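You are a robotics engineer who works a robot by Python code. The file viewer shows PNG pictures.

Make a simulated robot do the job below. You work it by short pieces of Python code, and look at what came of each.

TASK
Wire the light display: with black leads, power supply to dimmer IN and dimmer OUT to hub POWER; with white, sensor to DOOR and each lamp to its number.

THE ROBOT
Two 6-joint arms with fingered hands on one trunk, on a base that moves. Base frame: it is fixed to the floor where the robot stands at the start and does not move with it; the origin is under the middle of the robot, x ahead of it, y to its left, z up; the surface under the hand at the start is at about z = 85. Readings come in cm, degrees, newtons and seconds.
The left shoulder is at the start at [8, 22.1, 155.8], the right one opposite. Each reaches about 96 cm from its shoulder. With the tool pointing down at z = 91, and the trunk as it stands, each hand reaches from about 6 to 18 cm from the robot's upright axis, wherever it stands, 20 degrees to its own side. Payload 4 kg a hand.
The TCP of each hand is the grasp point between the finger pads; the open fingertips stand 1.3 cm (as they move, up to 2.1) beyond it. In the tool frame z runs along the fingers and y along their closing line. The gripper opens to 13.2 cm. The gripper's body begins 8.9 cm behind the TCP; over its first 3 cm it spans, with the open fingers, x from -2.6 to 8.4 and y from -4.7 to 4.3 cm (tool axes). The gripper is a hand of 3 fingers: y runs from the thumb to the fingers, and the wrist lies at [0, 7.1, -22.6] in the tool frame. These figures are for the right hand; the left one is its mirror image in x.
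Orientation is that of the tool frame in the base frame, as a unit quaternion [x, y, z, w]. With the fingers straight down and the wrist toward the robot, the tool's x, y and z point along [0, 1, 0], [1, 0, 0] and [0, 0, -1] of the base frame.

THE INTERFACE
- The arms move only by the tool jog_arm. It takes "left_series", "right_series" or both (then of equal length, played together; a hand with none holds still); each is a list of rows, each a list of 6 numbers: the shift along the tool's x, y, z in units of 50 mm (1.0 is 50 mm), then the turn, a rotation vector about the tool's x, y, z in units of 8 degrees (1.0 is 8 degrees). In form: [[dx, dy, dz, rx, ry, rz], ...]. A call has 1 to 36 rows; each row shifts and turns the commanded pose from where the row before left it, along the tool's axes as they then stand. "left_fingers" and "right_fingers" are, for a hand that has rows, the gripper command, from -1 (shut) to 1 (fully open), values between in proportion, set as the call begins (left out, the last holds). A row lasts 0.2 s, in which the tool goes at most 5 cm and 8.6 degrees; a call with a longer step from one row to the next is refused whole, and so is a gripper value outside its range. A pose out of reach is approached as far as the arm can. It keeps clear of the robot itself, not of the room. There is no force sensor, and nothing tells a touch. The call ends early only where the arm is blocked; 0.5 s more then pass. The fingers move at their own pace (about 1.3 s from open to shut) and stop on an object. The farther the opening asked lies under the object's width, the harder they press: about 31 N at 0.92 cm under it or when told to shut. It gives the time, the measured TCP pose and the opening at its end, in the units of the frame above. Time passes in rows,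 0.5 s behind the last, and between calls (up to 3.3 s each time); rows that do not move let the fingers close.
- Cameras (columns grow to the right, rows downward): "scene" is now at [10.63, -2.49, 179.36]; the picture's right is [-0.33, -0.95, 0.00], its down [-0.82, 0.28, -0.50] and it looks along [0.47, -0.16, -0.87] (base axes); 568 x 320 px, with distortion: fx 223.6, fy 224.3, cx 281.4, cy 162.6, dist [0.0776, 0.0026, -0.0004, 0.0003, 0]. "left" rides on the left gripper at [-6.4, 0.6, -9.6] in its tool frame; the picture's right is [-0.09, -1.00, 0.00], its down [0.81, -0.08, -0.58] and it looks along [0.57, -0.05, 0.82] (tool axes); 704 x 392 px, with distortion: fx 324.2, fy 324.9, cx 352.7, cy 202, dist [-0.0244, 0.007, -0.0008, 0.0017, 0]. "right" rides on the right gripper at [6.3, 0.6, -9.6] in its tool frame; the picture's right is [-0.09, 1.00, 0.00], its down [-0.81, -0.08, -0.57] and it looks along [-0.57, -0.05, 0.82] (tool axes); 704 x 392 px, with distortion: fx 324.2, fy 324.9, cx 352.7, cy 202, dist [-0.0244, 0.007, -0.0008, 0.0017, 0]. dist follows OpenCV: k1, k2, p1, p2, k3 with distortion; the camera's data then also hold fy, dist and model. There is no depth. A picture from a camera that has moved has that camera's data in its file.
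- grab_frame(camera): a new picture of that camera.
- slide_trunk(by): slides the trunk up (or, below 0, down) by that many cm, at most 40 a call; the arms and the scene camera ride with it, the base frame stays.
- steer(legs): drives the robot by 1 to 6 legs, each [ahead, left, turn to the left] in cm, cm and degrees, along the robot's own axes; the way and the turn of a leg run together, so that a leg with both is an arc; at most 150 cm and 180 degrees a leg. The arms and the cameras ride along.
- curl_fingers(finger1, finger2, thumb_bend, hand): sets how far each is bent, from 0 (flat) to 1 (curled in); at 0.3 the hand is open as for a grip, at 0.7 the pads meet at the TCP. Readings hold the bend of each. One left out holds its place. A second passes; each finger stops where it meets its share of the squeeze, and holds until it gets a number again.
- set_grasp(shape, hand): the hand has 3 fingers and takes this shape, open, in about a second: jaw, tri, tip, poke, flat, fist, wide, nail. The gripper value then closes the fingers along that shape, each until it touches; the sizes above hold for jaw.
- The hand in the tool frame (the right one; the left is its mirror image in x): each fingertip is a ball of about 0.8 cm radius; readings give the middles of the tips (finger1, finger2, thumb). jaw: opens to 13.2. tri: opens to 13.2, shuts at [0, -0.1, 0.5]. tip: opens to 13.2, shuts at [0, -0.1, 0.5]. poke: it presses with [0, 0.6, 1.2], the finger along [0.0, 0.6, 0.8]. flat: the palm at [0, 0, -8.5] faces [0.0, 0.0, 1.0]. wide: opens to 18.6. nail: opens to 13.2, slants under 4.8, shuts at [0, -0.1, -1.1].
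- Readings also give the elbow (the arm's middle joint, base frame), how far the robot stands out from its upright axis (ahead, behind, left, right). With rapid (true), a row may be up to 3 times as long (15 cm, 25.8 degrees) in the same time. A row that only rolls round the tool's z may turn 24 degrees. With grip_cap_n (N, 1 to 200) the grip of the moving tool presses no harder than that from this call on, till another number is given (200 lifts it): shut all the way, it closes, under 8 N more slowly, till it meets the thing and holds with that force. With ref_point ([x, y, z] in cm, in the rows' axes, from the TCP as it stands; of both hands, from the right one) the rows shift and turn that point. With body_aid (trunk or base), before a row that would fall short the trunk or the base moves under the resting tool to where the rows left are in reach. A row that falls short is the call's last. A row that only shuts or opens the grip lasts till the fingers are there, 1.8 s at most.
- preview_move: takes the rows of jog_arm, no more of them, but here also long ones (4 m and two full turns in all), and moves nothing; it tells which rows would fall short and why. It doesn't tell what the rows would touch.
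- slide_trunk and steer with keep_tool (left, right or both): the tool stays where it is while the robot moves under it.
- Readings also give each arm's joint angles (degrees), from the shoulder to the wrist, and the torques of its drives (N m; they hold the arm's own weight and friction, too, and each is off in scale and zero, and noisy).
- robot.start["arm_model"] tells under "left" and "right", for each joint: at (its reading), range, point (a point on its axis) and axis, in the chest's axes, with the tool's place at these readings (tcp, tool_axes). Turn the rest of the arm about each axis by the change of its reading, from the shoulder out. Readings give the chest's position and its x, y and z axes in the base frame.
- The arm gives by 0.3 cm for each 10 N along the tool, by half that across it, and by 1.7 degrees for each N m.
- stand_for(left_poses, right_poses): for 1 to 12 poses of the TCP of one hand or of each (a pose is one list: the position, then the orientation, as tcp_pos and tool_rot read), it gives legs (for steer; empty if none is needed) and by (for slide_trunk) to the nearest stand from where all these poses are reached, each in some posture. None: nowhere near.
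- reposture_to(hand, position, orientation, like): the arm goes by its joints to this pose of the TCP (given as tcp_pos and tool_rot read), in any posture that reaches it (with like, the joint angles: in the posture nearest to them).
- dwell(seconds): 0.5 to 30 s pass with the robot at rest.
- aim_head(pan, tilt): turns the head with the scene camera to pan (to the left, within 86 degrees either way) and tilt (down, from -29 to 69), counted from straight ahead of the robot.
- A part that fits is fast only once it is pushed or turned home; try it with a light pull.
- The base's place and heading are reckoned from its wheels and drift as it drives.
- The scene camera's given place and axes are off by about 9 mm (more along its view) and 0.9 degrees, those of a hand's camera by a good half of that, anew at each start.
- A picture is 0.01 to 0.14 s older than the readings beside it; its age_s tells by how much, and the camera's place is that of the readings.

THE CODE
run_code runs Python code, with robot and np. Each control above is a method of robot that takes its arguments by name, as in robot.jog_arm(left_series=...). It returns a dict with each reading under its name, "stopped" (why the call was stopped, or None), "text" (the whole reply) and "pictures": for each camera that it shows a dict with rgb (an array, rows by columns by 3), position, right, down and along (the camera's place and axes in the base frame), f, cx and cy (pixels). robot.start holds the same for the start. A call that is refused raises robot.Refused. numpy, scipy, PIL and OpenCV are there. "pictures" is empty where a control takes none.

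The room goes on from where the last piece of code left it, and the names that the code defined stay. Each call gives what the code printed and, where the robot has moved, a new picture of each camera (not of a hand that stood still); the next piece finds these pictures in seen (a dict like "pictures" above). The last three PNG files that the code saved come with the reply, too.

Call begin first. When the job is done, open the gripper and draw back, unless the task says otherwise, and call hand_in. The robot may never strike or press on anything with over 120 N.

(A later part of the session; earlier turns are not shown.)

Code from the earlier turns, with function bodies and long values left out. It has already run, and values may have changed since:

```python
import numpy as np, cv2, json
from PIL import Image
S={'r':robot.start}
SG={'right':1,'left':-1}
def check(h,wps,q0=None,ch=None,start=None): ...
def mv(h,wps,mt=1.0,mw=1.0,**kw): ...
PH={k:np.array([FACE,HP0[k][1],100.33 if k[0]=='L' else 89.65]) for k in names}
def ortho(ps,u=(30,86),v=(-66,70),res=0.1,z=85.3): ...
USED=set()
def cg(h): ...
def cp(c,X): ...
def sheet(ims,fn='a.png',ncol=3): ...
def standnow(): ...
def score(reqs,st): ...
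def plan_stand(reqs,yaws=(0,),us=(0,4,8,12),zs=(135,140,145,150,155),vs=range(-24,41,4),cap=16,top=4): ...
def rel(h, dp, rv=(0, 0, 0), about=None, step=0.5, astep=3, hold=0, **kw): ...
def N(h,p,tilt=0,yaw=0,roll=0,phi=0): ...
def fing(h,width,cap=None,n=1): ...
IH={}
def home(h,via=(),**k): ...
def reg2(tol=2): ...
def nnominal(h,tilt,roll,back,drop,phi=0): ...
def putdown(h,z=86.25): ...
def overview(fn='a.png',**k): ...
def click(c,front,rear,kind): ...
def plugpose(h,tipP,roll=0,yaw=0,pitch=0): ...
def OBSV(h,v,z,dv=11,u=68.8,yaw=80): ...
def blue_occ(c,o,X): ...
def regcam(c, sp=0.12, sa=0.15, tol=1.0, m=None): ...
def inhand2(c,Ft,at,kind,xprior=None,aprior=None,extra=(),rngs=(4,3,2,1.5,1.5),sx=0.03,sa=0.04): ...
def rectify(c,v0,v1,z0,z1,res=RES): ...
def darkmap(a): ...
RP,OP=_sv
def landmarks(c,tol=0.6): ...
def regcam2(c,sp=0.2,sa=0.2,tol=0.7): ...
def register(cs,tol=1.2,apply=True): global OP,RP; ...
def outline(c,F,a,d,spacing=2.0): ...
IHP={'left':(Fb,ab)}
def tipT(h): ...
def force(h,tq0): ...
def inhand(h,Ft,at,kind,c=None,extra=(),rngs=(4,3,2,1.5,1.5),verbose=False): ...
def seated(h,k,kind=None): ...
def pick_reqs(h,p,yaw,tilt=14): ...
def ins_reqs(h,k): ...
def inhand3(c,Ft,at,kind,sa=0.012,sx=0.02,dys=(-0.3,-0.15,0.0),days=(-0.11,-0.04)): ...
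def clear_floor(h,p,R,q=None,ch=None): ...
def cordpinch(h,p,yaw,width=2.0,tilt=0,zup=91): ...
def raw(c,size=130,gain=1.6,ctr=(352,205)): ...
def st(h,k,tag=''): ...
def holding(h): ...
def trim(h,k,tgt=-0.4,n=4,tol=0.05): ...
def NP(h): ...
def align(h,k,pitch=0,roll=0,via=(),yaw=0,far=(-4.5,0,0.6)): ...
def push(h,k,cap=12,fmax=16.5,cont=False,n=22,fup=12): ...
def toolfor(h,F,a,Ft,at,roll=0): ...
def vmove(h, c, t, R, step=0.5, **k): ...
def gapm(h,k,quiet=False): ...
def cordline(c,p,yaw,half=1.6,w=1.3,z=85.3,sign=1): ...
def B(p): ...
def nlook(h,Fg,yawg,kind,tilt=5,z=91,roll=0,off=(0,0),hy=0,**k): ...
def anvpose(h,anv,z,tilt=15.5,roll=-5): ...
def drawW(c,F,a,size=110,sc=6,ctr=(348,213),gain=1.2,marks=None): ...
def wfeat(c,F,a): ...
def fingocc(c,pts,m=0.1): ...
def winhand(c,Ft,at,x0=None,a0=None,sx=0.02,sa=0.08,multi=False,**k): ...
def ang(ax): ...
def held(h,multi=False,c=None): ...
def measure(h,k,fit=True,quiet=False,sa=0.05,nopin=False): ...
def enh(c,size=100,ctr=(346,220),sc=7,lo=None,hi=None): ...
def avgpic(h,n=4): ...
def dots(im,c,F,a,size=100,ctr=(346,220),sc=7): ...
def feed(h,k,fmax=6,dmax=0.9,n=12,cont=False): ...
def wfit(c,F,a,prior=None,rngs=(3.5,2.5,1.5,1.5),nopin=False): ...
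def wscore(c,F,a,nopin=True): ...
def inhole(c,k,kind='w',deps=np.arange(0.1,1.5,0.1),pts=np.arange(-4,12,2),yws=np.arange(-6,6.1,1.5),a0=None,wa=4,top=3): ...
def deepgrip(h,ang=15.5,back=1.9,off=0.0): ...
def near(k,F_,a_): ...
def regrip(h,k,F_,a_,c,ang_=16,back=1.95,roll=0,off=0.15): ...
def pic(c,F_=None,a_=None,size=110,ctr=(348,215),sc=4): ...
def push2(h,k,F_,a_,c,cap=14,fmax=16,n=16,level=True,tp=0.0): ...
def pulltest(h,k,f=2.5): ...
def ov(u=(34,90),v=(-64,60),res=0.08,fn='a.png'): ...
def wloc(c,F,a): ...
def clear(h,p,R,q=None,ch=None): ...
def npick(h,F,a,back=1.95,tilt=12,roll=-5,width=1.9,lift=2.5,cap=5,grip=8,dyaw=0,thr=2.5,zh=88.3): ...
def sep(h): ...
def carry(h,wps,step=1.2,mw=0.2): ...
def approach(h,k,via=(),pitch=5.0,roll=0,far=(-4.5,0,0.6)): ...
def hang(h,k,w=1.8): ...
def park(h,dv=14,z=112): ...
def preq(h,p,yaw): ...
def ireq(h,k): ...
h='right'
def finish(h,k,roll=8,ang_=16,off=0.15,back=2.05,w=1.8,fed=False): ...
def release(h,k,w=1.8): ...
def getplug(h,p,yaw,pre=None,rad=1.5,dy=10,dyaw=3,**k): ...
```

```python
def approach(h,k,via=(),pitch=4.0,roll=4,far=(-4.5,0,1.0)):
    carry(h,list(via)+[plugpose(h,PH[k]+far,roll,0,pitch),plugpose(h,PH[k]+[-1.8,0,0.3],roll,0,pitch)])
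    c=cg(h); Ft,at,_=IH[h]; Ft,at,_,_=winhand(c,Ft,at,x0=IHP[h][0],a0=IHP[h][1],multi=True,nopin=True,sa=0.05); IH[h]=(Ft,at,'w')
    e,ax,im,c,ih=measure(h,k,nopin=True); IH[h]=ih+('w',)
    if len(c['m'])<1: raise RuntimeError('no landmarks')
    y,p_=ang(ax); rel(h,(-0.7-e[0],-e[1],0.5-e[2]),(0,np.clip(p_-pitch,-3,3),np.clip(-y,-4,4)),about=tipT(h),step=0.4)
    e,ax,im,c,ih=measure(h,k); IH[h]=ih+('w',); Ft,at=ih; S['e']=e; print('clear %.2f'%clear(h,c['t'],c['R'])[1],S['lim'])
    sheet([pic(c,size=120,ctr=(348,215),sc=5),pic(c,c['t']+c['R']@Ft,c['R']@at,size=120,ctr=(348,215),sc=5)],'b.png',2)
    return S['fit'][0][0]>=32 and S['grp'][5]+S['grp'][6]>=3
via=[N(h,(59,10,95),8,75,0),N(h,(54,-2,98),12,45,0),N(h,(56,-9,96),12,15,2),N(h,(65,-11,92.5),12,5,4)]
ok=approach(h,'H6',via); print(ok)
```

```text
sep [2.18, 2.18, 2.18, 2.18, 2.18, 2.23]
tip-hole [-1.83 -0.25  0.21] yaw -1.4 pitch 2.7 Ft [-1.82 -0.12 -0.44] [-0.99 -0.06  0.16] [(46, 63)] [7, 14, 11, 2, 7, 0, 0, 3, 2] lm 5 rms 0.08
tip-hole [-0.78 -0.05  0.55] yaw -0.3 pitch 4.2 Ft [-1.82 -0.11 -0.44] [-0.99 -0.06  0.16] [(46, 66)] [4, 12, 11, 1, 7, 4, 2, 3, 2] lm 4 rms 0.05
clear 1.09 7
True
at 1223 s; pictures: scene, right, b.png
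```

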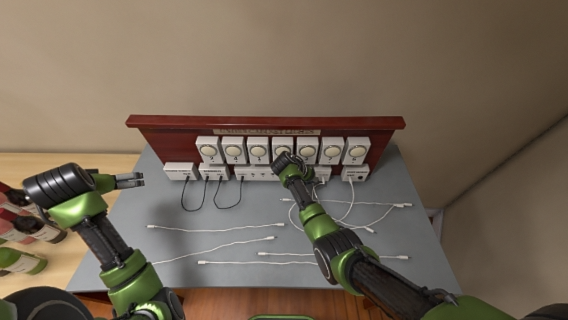

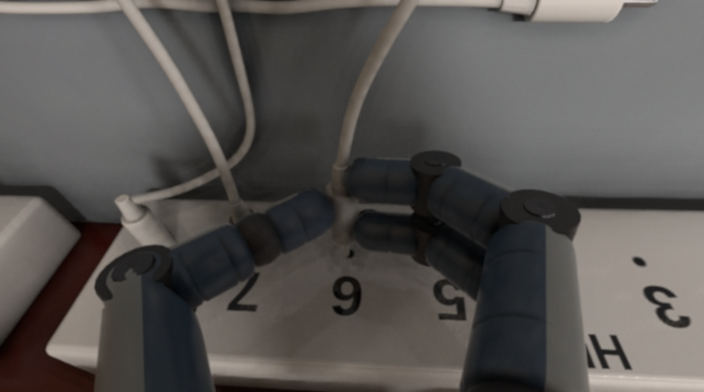

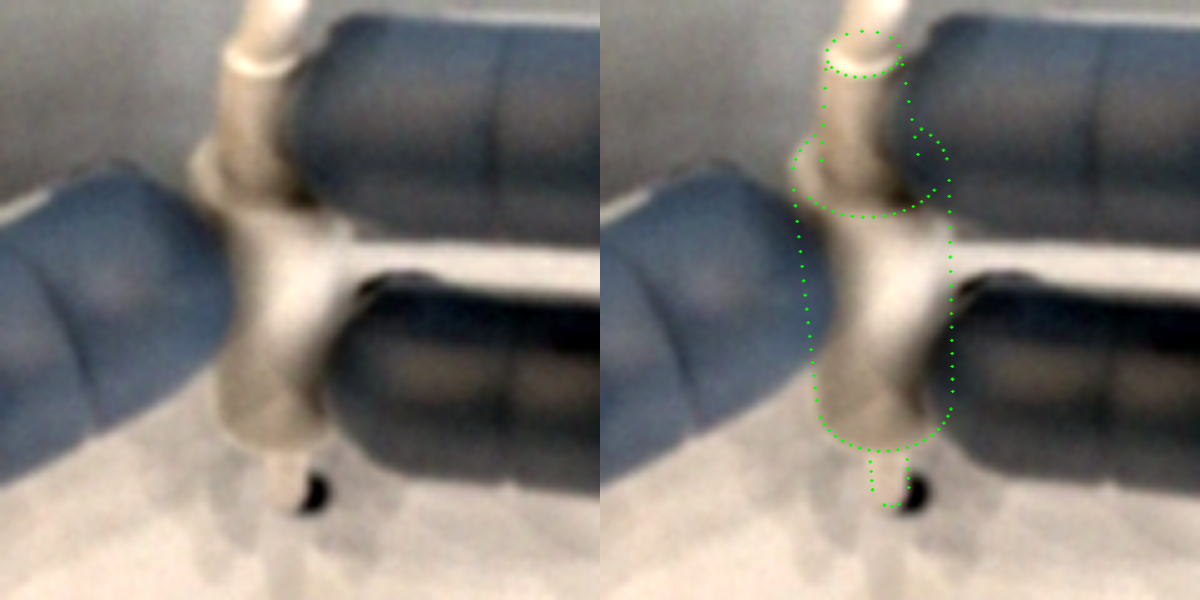

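```python
finish(h,'H6')
```

```text
e [-0.07  0.03 -0.01] F [0. 0. 0.] yaw -0.2 pitch 4.2 clear 0.95 lm 4
e [ 0.12 -0.04  0.01] F [-0.4  0.3 -0.5] yaw -0.2 pitch 4.2 clear 0.77 lm 3
e [ 0.18 -0.03  0.04] F [-2.4  0.4 -0.4] yaw -0.2 pitch 4.2 clear 0.69 lm 3
e [ 0.24 -0.02  0.01] F [-4.6  0.8 -0.5] yaw -0.2 pitch 4.1 clear 0.62 lm 3
e [ 0.35 -0.02 -0.05] F [-7.4  0.9 -0.6] yaw -0.2 pitch 4.0 clear 0.49 lm 3
STOP: shallow
at 1228 s; pictures: scene, right, a.png
```

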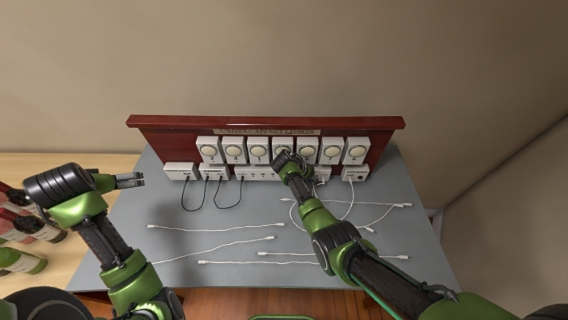

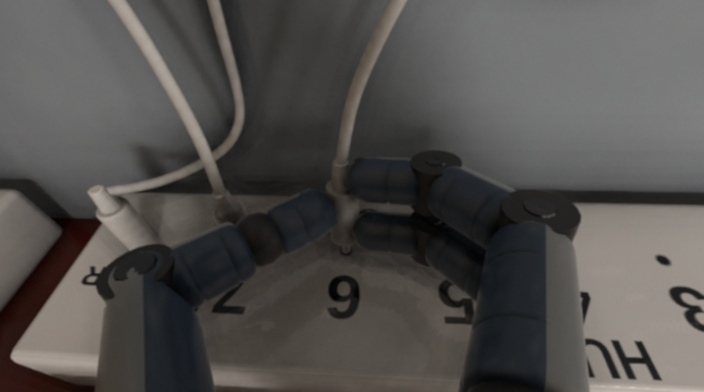

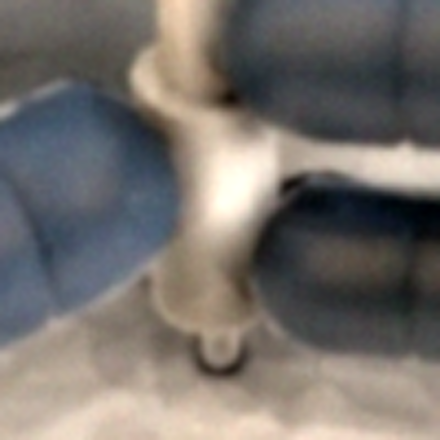

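```python
def fst(h,k):
    e,ax,im,c,ih=measure(h,k,fit=False,quiet=True); f_=force(h,S['tq0']); S['f']=f_; S['e']=e; S['c']=c; cl=clear(h,c['t'],c['R'])[1]
    print('e',e,'F',f_.round(1),'yaw %.1f pitch %.1f'%ang(ax),'clear %.2f'%cl,'lm',len(c['m']),'sep %.2f'%sep(h)); return e,f_,cl,c
ims=[]
for d in [(0,0,0.08),(0,0,0.08),(0,0,0.06)]:
    rel(h,d); e,f_,cl,c=fst(h,'H6'); ims.append(pic(c))
    if e[0]>0.5: break
sheet(ims,'a.png',3)
```

```text
e [ 0.37 -0.03 -0.05] F [-6.   0.8 -0.8] yaw -0.2 pitch 4.1 clear 0.48 lm 3 sep 2.26
e [ 0.44 -0.02  0.1 ] F [-5.6  1.  -1.2] yaw -0.2 pitch 4.1 clear 0.42 lm 3 sep 2.26
e [ 0.54 -0.02  0.18] F [-2.7  0.8 -0.6] yaw -0.2 pitch 4.1 clear 0.33 lm 3 sep 2.26
at 1229 s; pictures: scene, a.png
```

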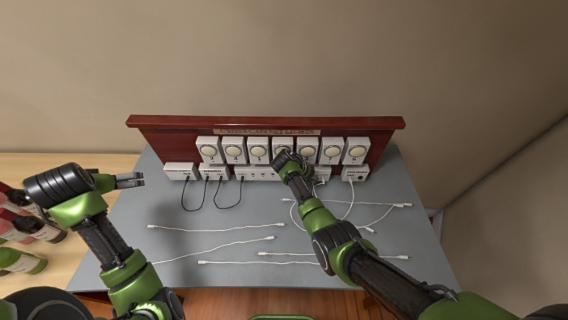

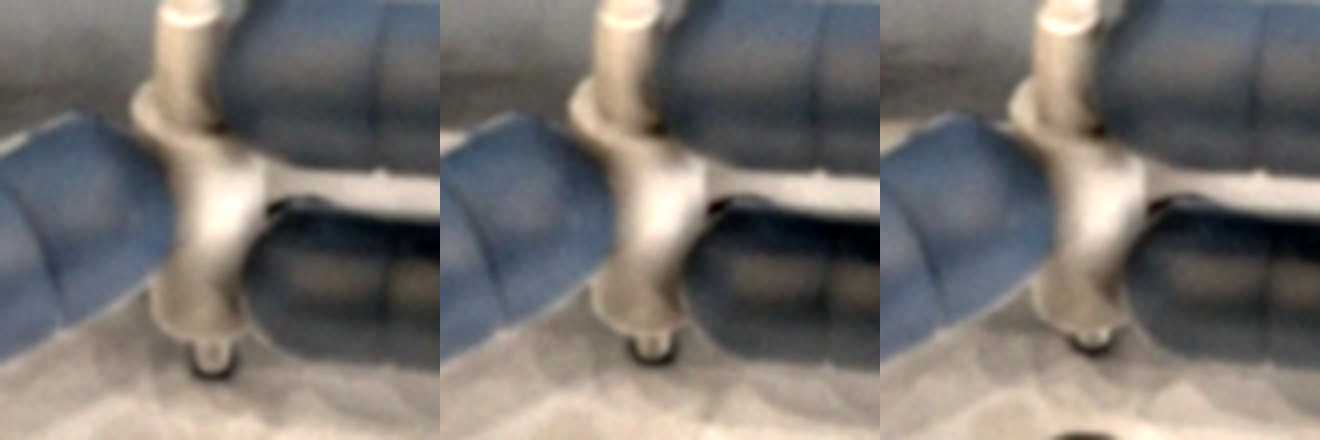

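```python
def feed(h,k,fmax=5.5,dmax=0.7,n=16,cont=False):
    ims=[]; up=0
    if not cont:
        for tgt in (-0.45,-0.35,-0.3):
            e,ax,im,c,ih=measure(h,k,fit=False,quiet=True)
            if tgt>-0.4 and max(abs(e[1]),abs(e[2]-0.02))<0.04: break
            g=0.75 if tgt>-0.4 else 1
            rel(h,((tgt-e[0])*g,-e[1]*g,-(e[2]-0.02)*g),about=tipT(h),step=0.4)
        e,ax,im,c,ih=measure(h,k,fit=False,quiet=True); rel(h,(0.18,-e[1]*0.6,-(e[2]-0.02)*0.6),about=tipT(h)); S['tq0']=np.array(S['r'][h+'_joint torques'])
    for i in range(n):
        e,f_,cl,c=fst(h,k); ims.append(pic(c)); g=0.6*(e[0]<-0.05); dep=e[0]+max(0,e[2])*0.8
        if dep>dmax or cl<-0.3 or not holding(h): break
        if f_[0]<-3.8 and 0.12<e[0] and dep<0.58 and up<0.25:
            up+=0.08; rel(h,(0.1*(f_[0]>-5),0,0.08)); continue
        if f_[0]<-fmax: break
        rel(h,(0.2,-e[1]*g,-(e[2]-0.02)*g),about=tipT(h),step=0.3)
    S['e']=np.array([dep,e[1],e[2]]); return ims
ims=feed(h,'H6',cont=True); finish(h,'H6',fed=True)
```

```text
e [ 0.54 -0.02  0.18] F [-2.7  0.8 -0.6] yaw -0.2 pitch 4.1 clear 0.33 lm 3 sep 2.26
e [ 0.7  -0.01  0.16] F [-4.8  0.4 -0.5] yaw -0.1 pitch 4.2 clear 0.18 lm 4 sep 2.26
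inhole gap 0.59 yaw 0.2 pitch 5.4 [(60, 95)] [7, 17, 7, 7, 15, 0, 0, 3, 4] Ft [-1.84 -0.1  -0.26] [-0.99 -0.05  0.14] lm 3
inhole gap 0.62 yaw -0.1 pitch 4.5 [(57, 87)] [15, 13, 1, 5, 15, 0, 0, 3, 5] Ft [-1.87 -0.03 -0.4 ] [-0.95 -0.1   0.28] lm 4
inhole gap 0.60 yaw -0.4 pitch 4.9 [(52, 87)] [14, 13, 5, 8, 7, 0, 0, 3, 2] Ft [-2.05 -0.25 -0.52] [-0.96 -0.09  0.27] lm 3
inhole gap 0.58 yaw -3.4 pitch 1.7 [(48, 80)] [2, 15, 11, 7, 6, 0, 0, 4, 3] Ft [-2.04 -0.23 -0.53] [-0.94 -0.14  0.33] lm 4
[[1.16, 1.04, -1.03], [-1.17, 1.21, -1.01], [0.01, -1.21, -1.18]]
gap 0.57 off [0.01 0.01] yaw 0.2 pitch 1.0 F [0. 0. 0.] clear 0.88 lm 4
gap 0.46 off [0.01 0.01] yaw 0.2 pitch 1.1 F [-2.4  0.   0.1] clear 0.77 lm 4
gap 0.33 off [ 0.   -0.04] yaw 0.2 pitch 0.9 F [-4.8  0.  -0.2] clear 0.64 lm 4
gap 0.22 off [-0.02 -0.11] yaw 0.2 pitch 1.0 F [-6.7  0.  -0.3] clear 0.53 lm 4
gap -0.12 off [ 0.   -0.06] yaw 0.2 pitch 1.0 F [-3.4 -1.8 -2.3] clear 0.23 lm 5
gap -0.22 off [-0.03 -0.06] yaw 0.2 pitch 0.8 F [-8.6 -0.5 -1.1] clear 0.14 lm 4
gap -0.26 off [-0.04 -0.12] yaw 0.3 pitch 0.8 F [-11.8  -1.2   0.1] clear 0.09 lm 4
inhole gap -0.10 yaw -2.5 pitch -0.5 [(50, 77)] [13, 11, 4, 7, 12, 0, 0, 2, 1] Ft [-1.94 -0.19 -0.71] [-0.92 -0.18  0.35] lm 4
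HOME
pull: gap -0.15 F [ 3.3 -3.2 -1.6]
inhole gap -0.06 yaw -1.4 pitch 1.4 [(60, 92)] [13, 15, 1, 7, 19, 0, 0, 2, 3] Ft [-1.73 -0.17 -0.68] [-0.93 -0.17  0.32] lm 6
inhole gap -0.09 yaw -1.1 pitch 2.1 [(56, 91)] [15, 16, 3, 6, 9, 0, 0, 4, 3] Ft [-1.67 -0.26  1.75] [-0.94 -0.16  0.31] lm 6
DONE H6
at 1247 s; pictures: scene, right, a.png
```

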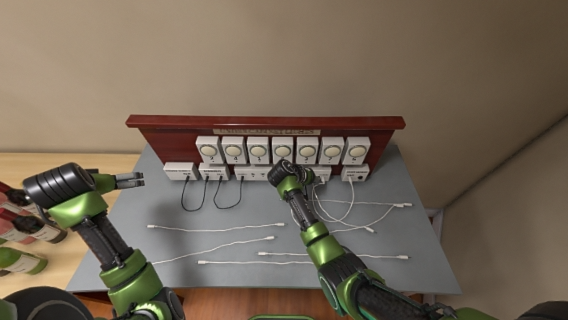

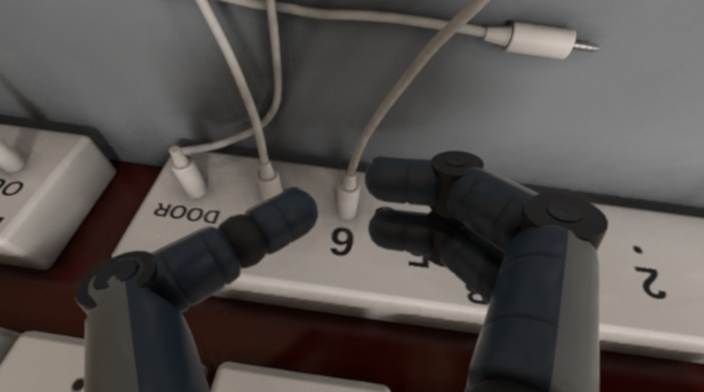

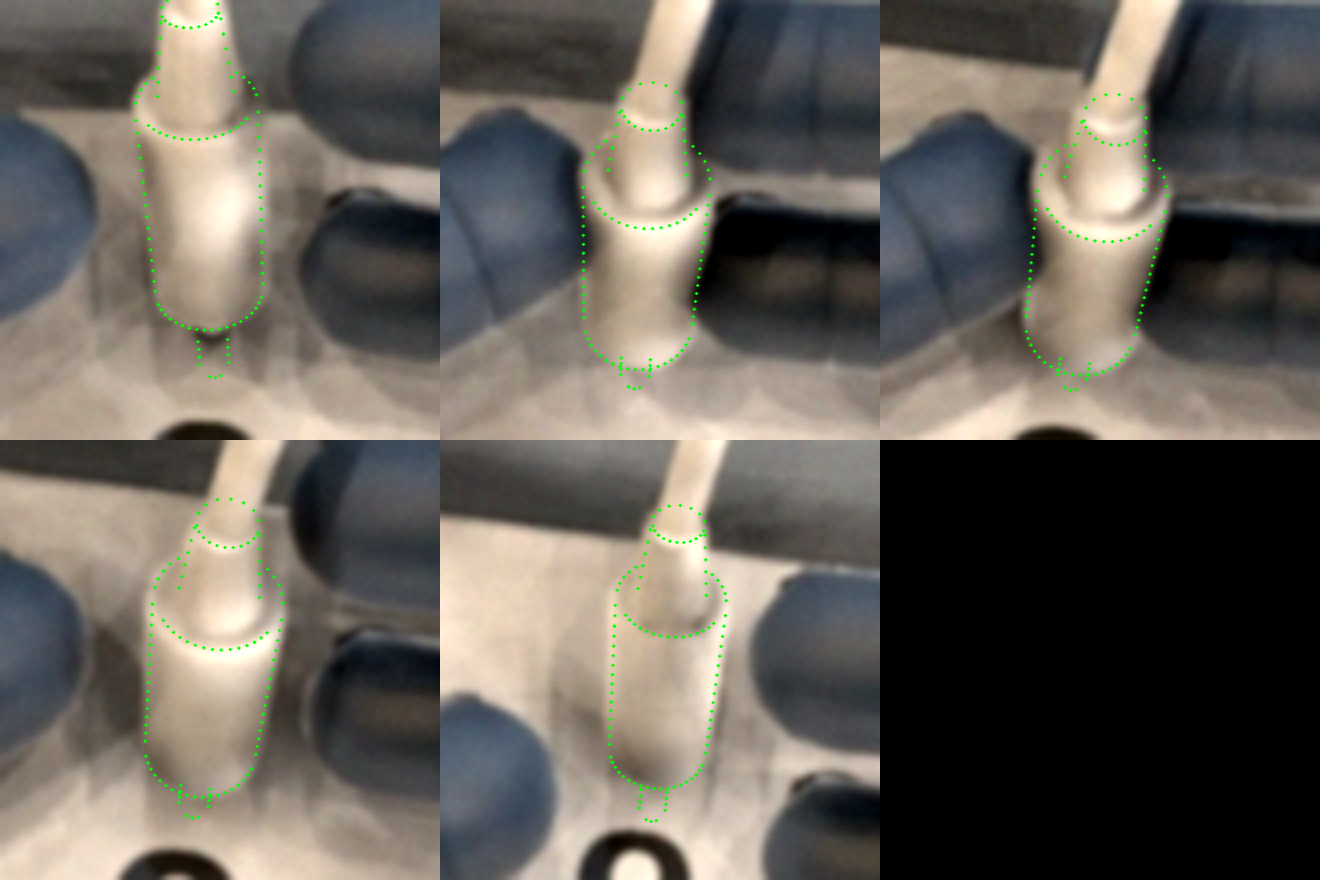

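```python
rel(h,(-6,0,7),step=2.5); mv(h,[N(h,(60,-8,101),20,0)],quiet=True); c=cg(h)
im1=ortho(c,u=(52,80),v=(-30,12),res=0.05)
park('right',dv=14,z=110)
ov(u=(34,84),v=(-64,60),res=0.07); Image.fromarray(im1).save('b.png')
```

```text
Traceback (most recent call last):
  File "code225", line 1, in <module>
    rel(h,(-6,0,7),step=2.5); mv(h,[N(h,(60,-8,101),20,0)],quiet=True); c=cg(h)
                              ~~^^^^^^^^^^^^^^^^^^^^^^^^^^^^^^^^^^^^^^
  File "code24", line 32, in mv
    if c['margin']<1 or c['err']>0.1 or c['jump']>35 or c['table']<mt or c['wall']<mw: raise RuntimeError('path check failed %s'%c)
                                                                                       ^^^^^^^^^^^^^^^^^^^^^^^^^^^^^^^^^^^^^^^^^^^^
RuntimeError: path check failed {'margin': 0.2, 'jump': 3.9, 'err': 0.0, 'minq6': 108, 'table': 14.51, 'wall': 11.58, 'q': array([ -34.3,    9.1,    0. ,  104.4,  -48.3, -114.8,  -69.3])}
at 1248 s; pictures: scene, right
```

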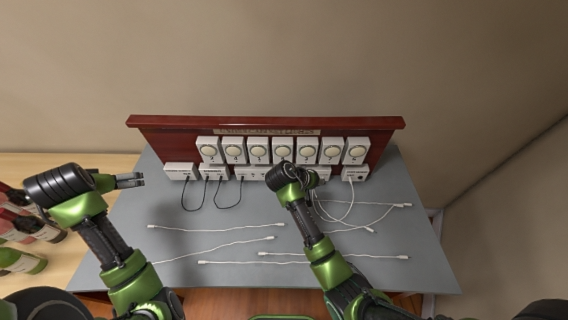

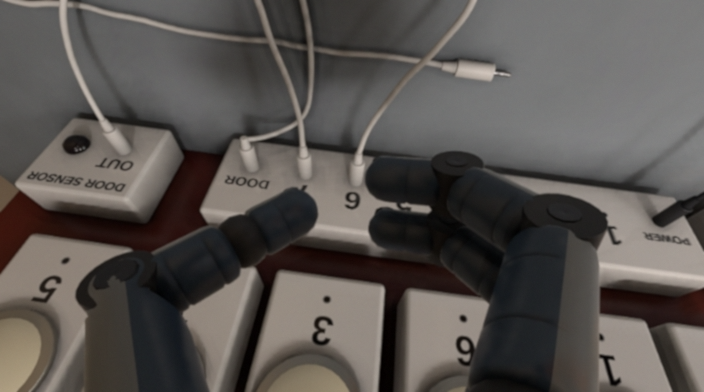

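```python
park('right',dv=14,z=110)
ov(u=(34,84),v=(-64,60),res=0.07)
```

```text
at 1251 s; pictures: scene, right, a.png
```

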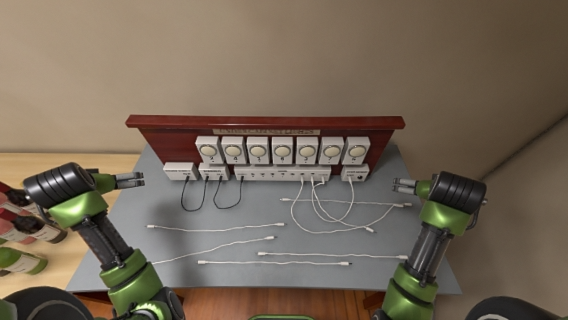

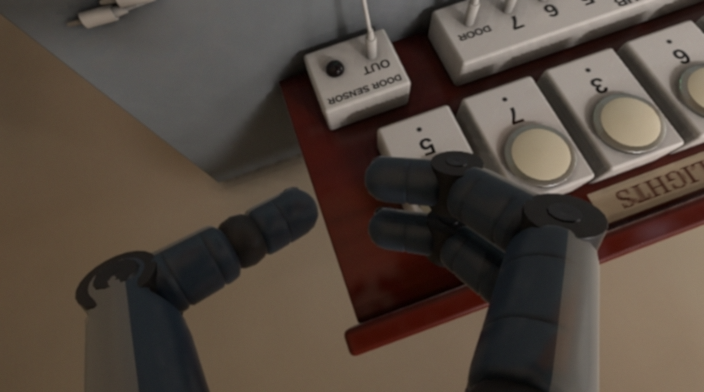

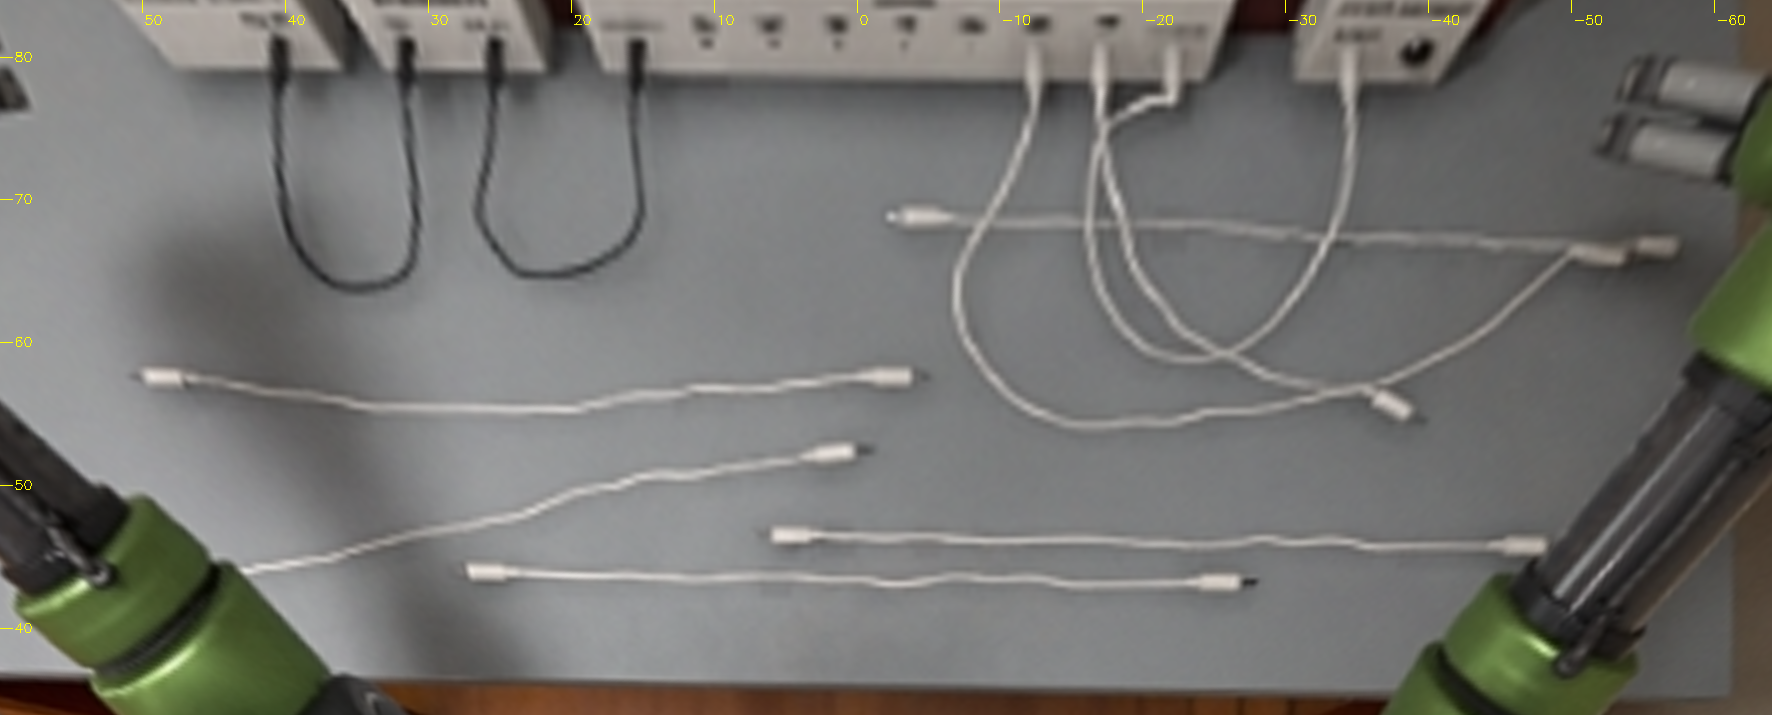

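```python
print(score(preq(h,(68.9,-4.5),90)+ireq(h,'H5'),standnow()))
stn=plan_stand(preq(h,(68.9,-4.5),90)+ireq(h,'H5')+preq(h,(46.5,3.5),90)+ireq(h,'H4'),us=(6,9,12),zs=(145,148,151),vs=range(-3,16,3))
```

```text
16.22610421246803
now [ 10.05  -2.76 147.24  -0.14] 1 [(14, (12, 0, 148, 0)), (14, (9, 0, 145, 0)), (12, (12, 3, 151, 0)), (12, (12, 3, 148, 0))]
at 1251 s; pictures: none, as the robot has not moved
```

```python
getplug(h,(68.9,-2.6),90,pre=[N(h,(62,-12,99),12,55)])
```

```text
fit inliers [(62, 104)] bias [0.18] 
located [68.92 -2.55 85.67] yaw 89.3 score 0.24
touch 3 [68.95 -4.71 86.21] 4.8
pre [-2.01 -0.06 -0.37] [-0.99 -0.05  0.12] lifted [-2.   -0.15 -0.3 ] [-0.99 -0.08  0.14] [(46, 66)] [12, 9, 7, 5, 7, 4, 1, 1, 0] [[1.1, 1.05, -1.1], [-1.21, 0.99, -1.14], [-0.05, -1.17, -1.27]]
sep 2.19
at 1264 s; pictures: scene, right, a.png
```

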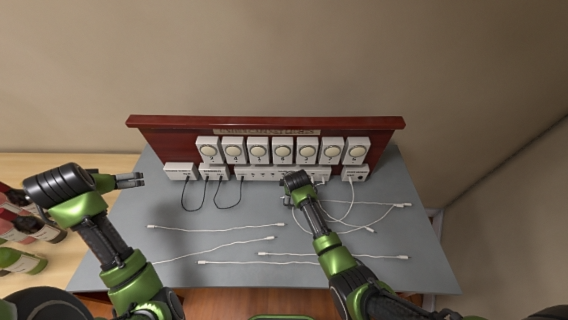

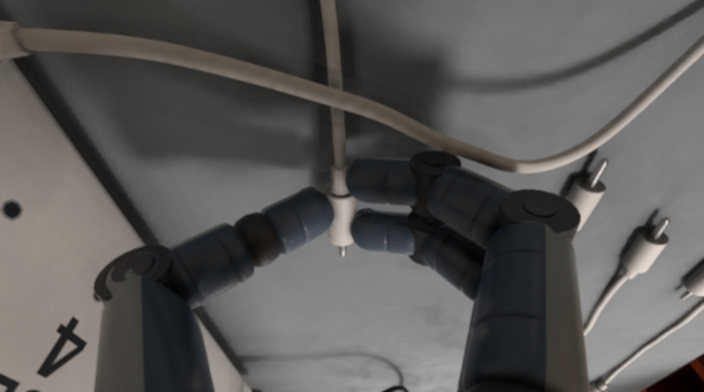

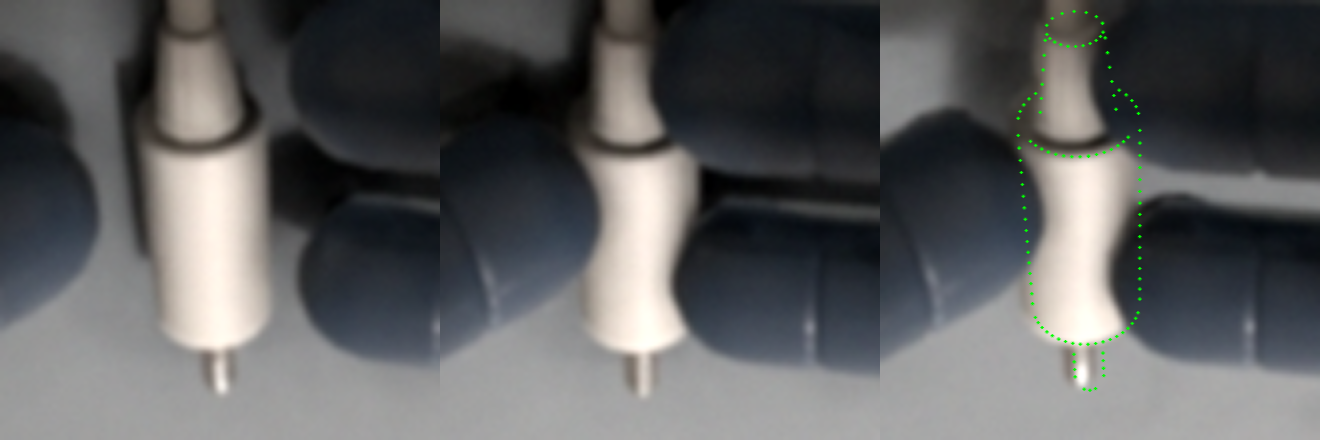

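```python
via=[N(h,(68.5,1,88.8),8,85,0),N(h,(68,1,90.3),12,45,2),N(h,(69,-3,91.5),12,15,4)]
ok=approach(h,'H5',via); print(ok)
```

```text
sep [2.1, 2.1, 2.1, 2.1, 2.1]
tip-hole [-1.74  0.02  0.22] yaw -0.7 pitch 3.7 Ft [-1.98 -0.23 -0.25] [-0.99 -0.09  0.14] [(41, 61)] [4, 16, 10, 0, 7, 0, 0, 4, 0] lm 11 rms 0.25
tip-hole [-0.66 -0.07  0.45] yaw -0.2 pitch 3.6 Ft [-1.98 -0.22 -0.24] [-0.99 -0.09  0.15] [(49, 70)] [3, 16, 10, 1, 7, 4, 3, 5, 0] lm 9 rms 0.58
clear 1.16 7
True
at 1275 s; pictures: scene, right, b.png
```

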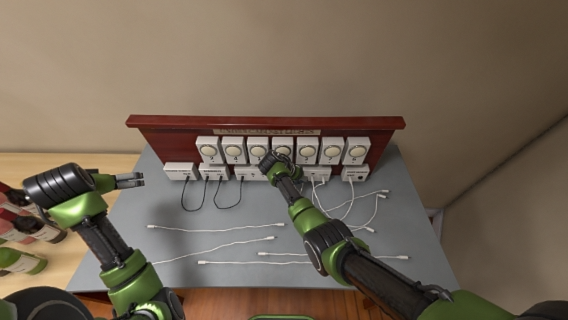

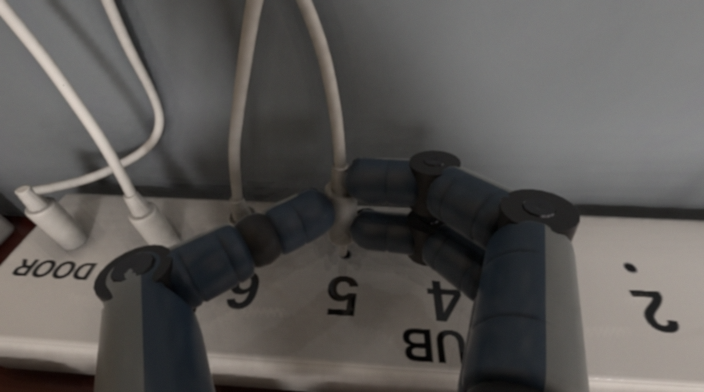

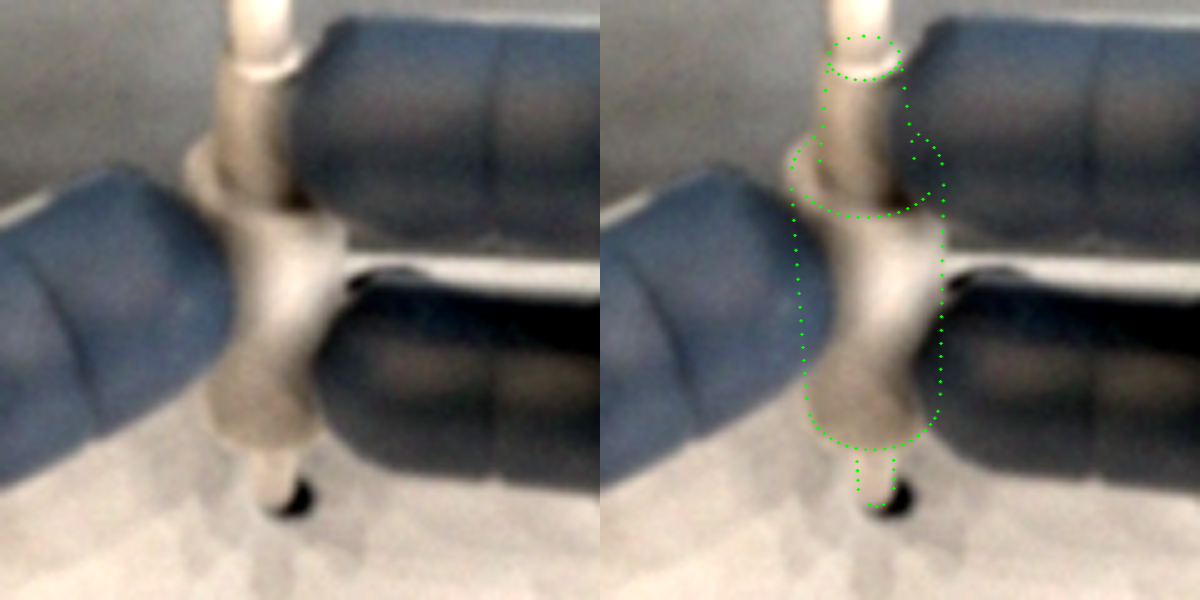

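```python
finish(h,'H5')
```

```text
e [-0.13 -0.05  0.01] F [0. 0. 0.] yaw -0.2 pitch 3.9 clear 0.96 lm 7 sep 2.10
e [0.1  0.02 0.01] F [ 0.7 -0.6 -0.3] yaw -0.3 pitch 3.9 clear 0.75 lm 6 sep 2.10
e [ 0.32  0.03 -0.02] F [ 0.4 -0.3 -0.5] yaw -0.3 pitch 3.9 clear 0.52 lm 6 sep 2.10
e [ 0.47  0.04 -0.01] F [-2.2 -0.2 -0.1] yaw -0.2 pitch 3.9 clear 0.37 lm 5 sep 2.10
e [ 0.55  0.03 -0.03] F [-3.6  0.3 -0. ] yaw -0.3 pitch 3.8 clear 0.27 lm 4 sep 2.10
e [ 0.76  0.03 -0.04] F [-3.   0.  -0.6] yaw -0.2 pitch 3.9 clear 0.07 lm 4 sep 2.10
inhole gap 0.57 yaw -1.2 pitch 6.8 [(61, 92)] [15, 18, 6, 7, 11, 0, 0, 3, 1] Ft [-1.94 -0.26 -0.19] [-0.99 -0.11  0.1 ] lm 6
inhole gap 0.66 yaw -0.3 pitch 4.8 [(64, 90)] [12, 14, 3, 10, 19, 0, 0, 3, 3] Ft [-1.92 -0.04 -0.59] [-0.95 -0.07  0.3 ] lm 5
inhole gap 0.66 yaw -0.2 pitch 4.6 [(59, 86)] [12, 16, 4, 9, 15, 0, 0, 3, 0] Ft [-2.02 -0.11 -0.47] [-0.96 -0.09  0.28] lm 7
inhole gap 0.67 yaw -0.8 pitch 3.0 [(44, 71)] [7, 15, 7, 7, 4, 0, 0, 4, 0] Ft [-1.98 -0.11 -0.48] [-0.95 -0.1   0.31] lm 6
[[1.25, 1.12, -1.07], [-1.18, 1.22, -1.09], [0.03, -1.08, -1.21]]
gap 0.66 off [ 0.07 -0.01] yaw -0.3 pitch 0.9 F [0. 0. 0.] clear 0.94 lm 6
gap 0.52 off [ 0.06 -0.02] yaw -0.3 pitch 0.9 F [-2.9  0.9  0.6] clear 0.79 lm 6
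gap 0.34 off [ 0.07 -0.  ] yaw -0.3 pitch 0.9 F [-6.5 -0.5 -0.8] clear 0.62 lm 6
gap 0.28 off [ 0.05 -0.06] yaw -0.3 pitch 0.9 F [-7.5  0.6 -0.7] clear 0.56 lm 5
gap -0.05 off [ 0.02 -0.03] yaw -0.3 pitch 0.9 F [-5.5  0.4 -0.9] clear 0.22 lm 3
gap -0.15 off [ 0.04 -0.08] yaw -0.3 pitch 0.8 F [-8.1 -0.5  0.7] clear 0.13 lm 3
gap -0.19 off [ 0.02 -0.08] yaw -0.3 pitch 0.8 F [-11.7   0.1  -0. ] clear 0.09 lm 3
inhole gap -0.07 yaw -2.2 pitch 1.0 [(42, 69)] [4, 10, 11, 5, 9, 0, 0, 2, 1] Ft [-1.9  -0.13 -0.6 ] [-0.94 -0.13  0.31] lm 3
HOME
pull: gap -0.09 F [ 2.8 -1.1 -2.2]
inhole gap -0.03 yaw -1.2 pitch 0.4 [(50, 89)] [0, 11, 9, 6, 16, 0, 0, 3, 5] Ft [-1.69 -0.2  -0.5 ] [-0.94 -0.12  0.32] lm 4
inhole gap -0.04 yaw -1.4 pitch 0.7 [(57, 90)] [15, 10, 6, 6, 16, 0, 0, 2, 2] Ft [-1.75 -0.18  1.98] [-0.94 -0.12  0.32] lm 9
DONE H5
at 1300 s; pictures: scene, right, a.png
```

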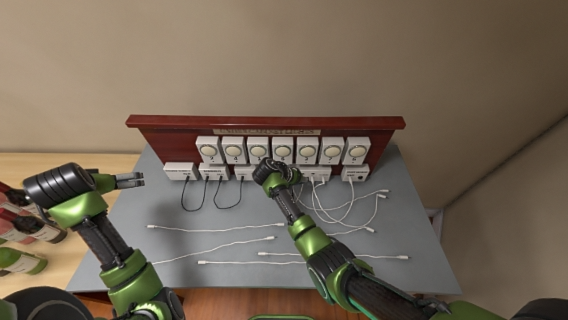

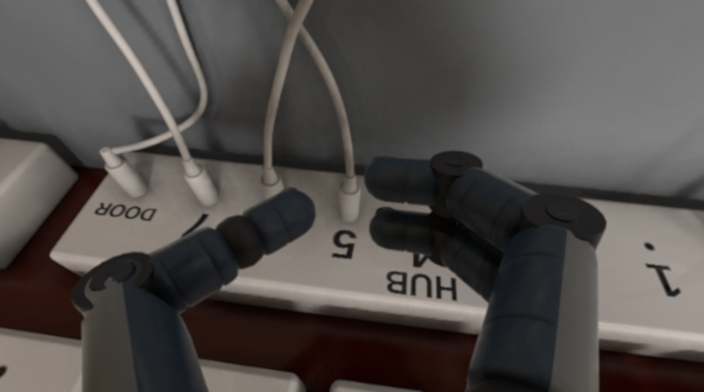

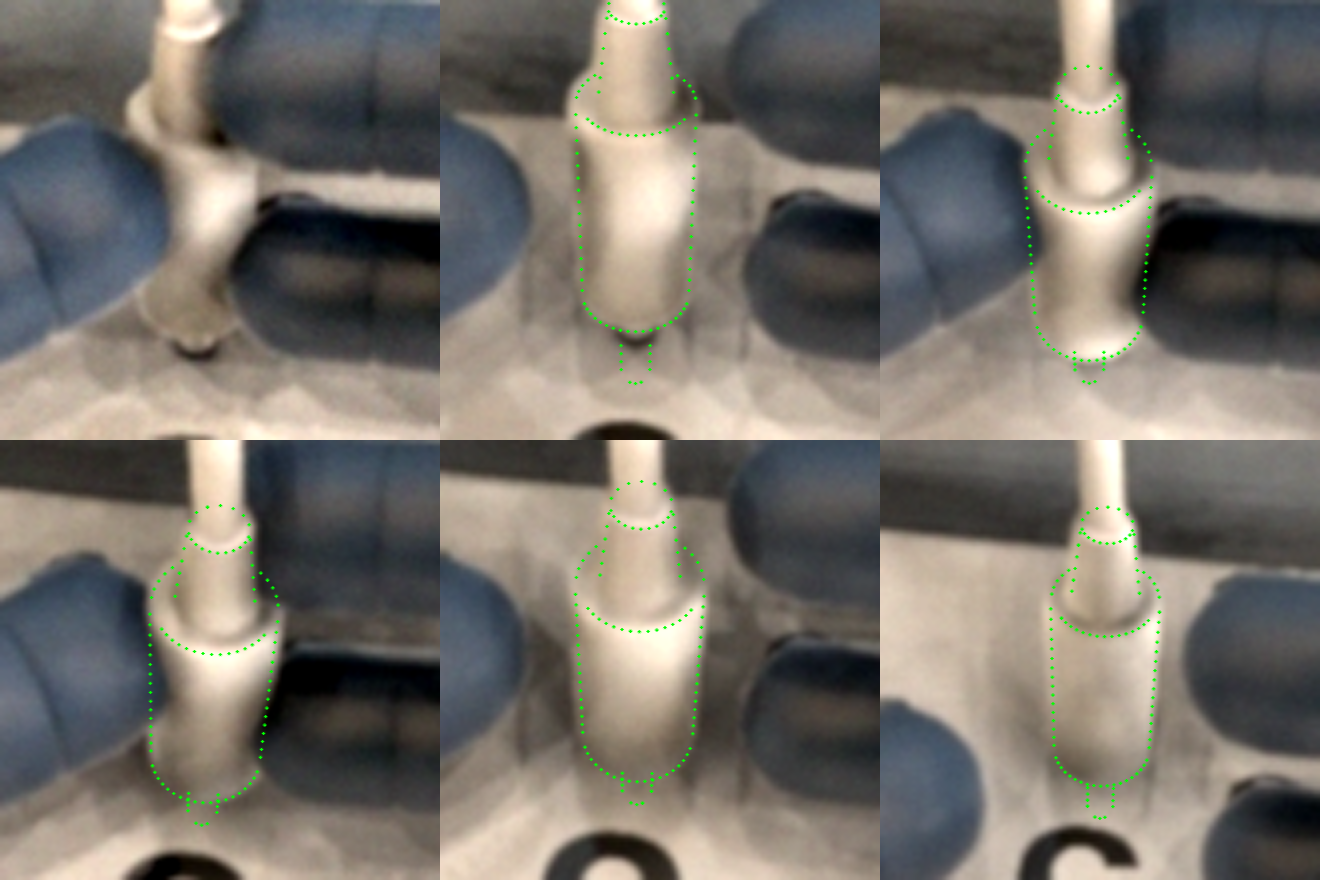

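```python
rel(h,(-6,0,7),step=2.5); park('right',dv=20,z=112)
ov(u=(34,84),v=(-64,60),res=0.07)
```

```text
at 1306 s; pictures: scene, right, a.png
```

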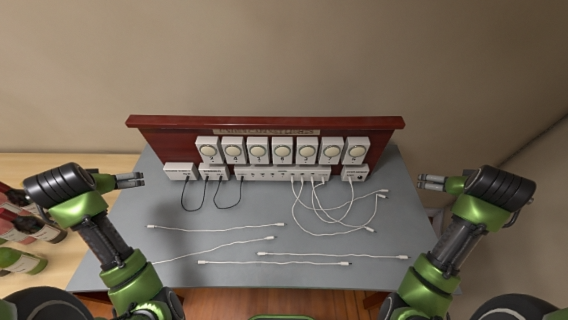

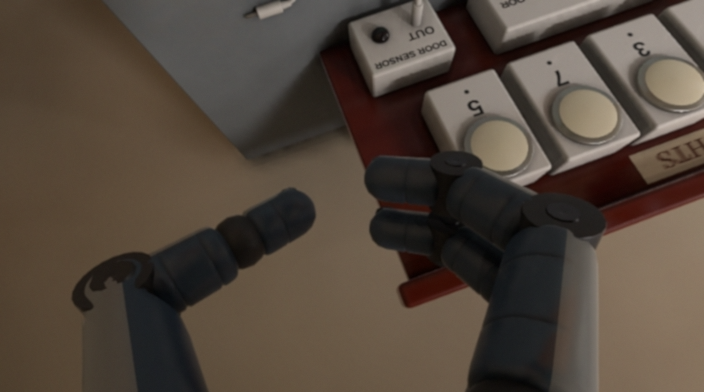

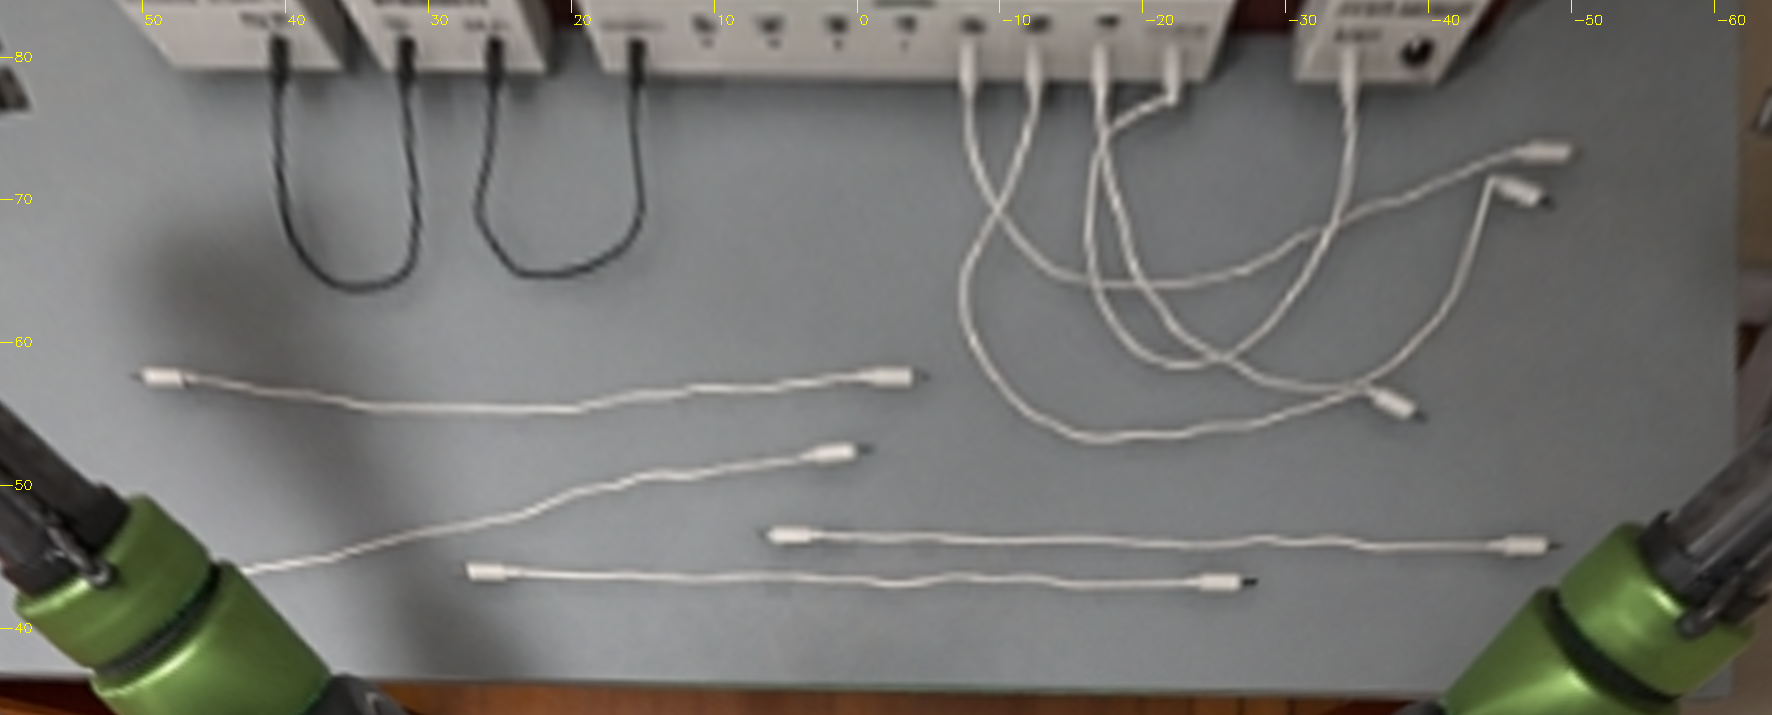

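```python
def cordgrab(h,p,yaw,pre=None,width=1.8,z=85.3,w=1.6):
    mv(h,(pre or [])+[N(h,(p[0],p[1],92),3,yaw)],fing=-1+2.3/6.6,grip_cap_n=30,quiet=True); c=cg(h)
    q,yw=cordline(c,p,yaw,z=z,w=w); cordpinch(h,q,yw,width=width,tilt=2,zup=90); return q,yw
print(check(h,[N(h,(60,-44,100),15,-10),N(h,(64.5,-41.5,92),3,-28),N(h,(64.5,-41.5,86),2,-28),N(h,(53,-46,88),5,-50)]))
q,yw=cordgrab(h,(64.5,-41.5),-28,pre=[N(h,(60,-44,100),15,-10)])
```

```text
{'margin': 6.8, 'jump': 9.2, 'err': 0.0, 'minq6': 93, 'table': 0.15, 'wall': 3.53, 'q': array([  20.7,    6.8,    0. ,   87.4,  -38.7, -108.2,  -66.9])}
cord at [ 64.42 -41.64  85.3 ] yaw -26.3 res 0.10 contrast 38
touch 3 [ 64.44 -41.75  86.04] 2.4
0.03
at 1315 s; pictures: scene, right
```

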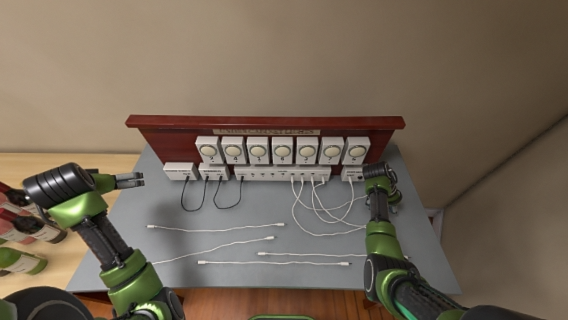

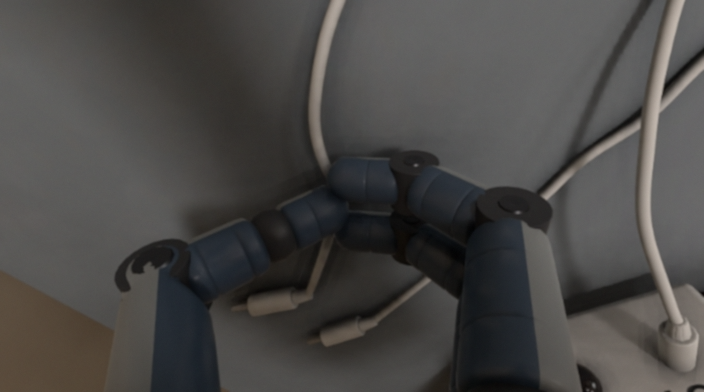

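```python
mv(h,[N(h,(59,-44.5,88.5),3,-35),N(h,(54,-46,88),3,-45)],step=1.0,astep=3,quiet=True); c1=cg(h)
rel(h,(0,0,-1.3),step=0.7); fing(h,1.6); rel(h,(0,0,5),step=2)
mv(h,[N(h,(57,-46,99),15,-25)],fing=-1+2.3/6.6,grip_cap_n=30,quiet=True); c=cg(h)
Image.fromarray(ortho(c,u=(48,80),v=(-62,-28),res=0.05)).save('a.png')
```

```text
at 1322 s; pictures: scene, right, a.png
```

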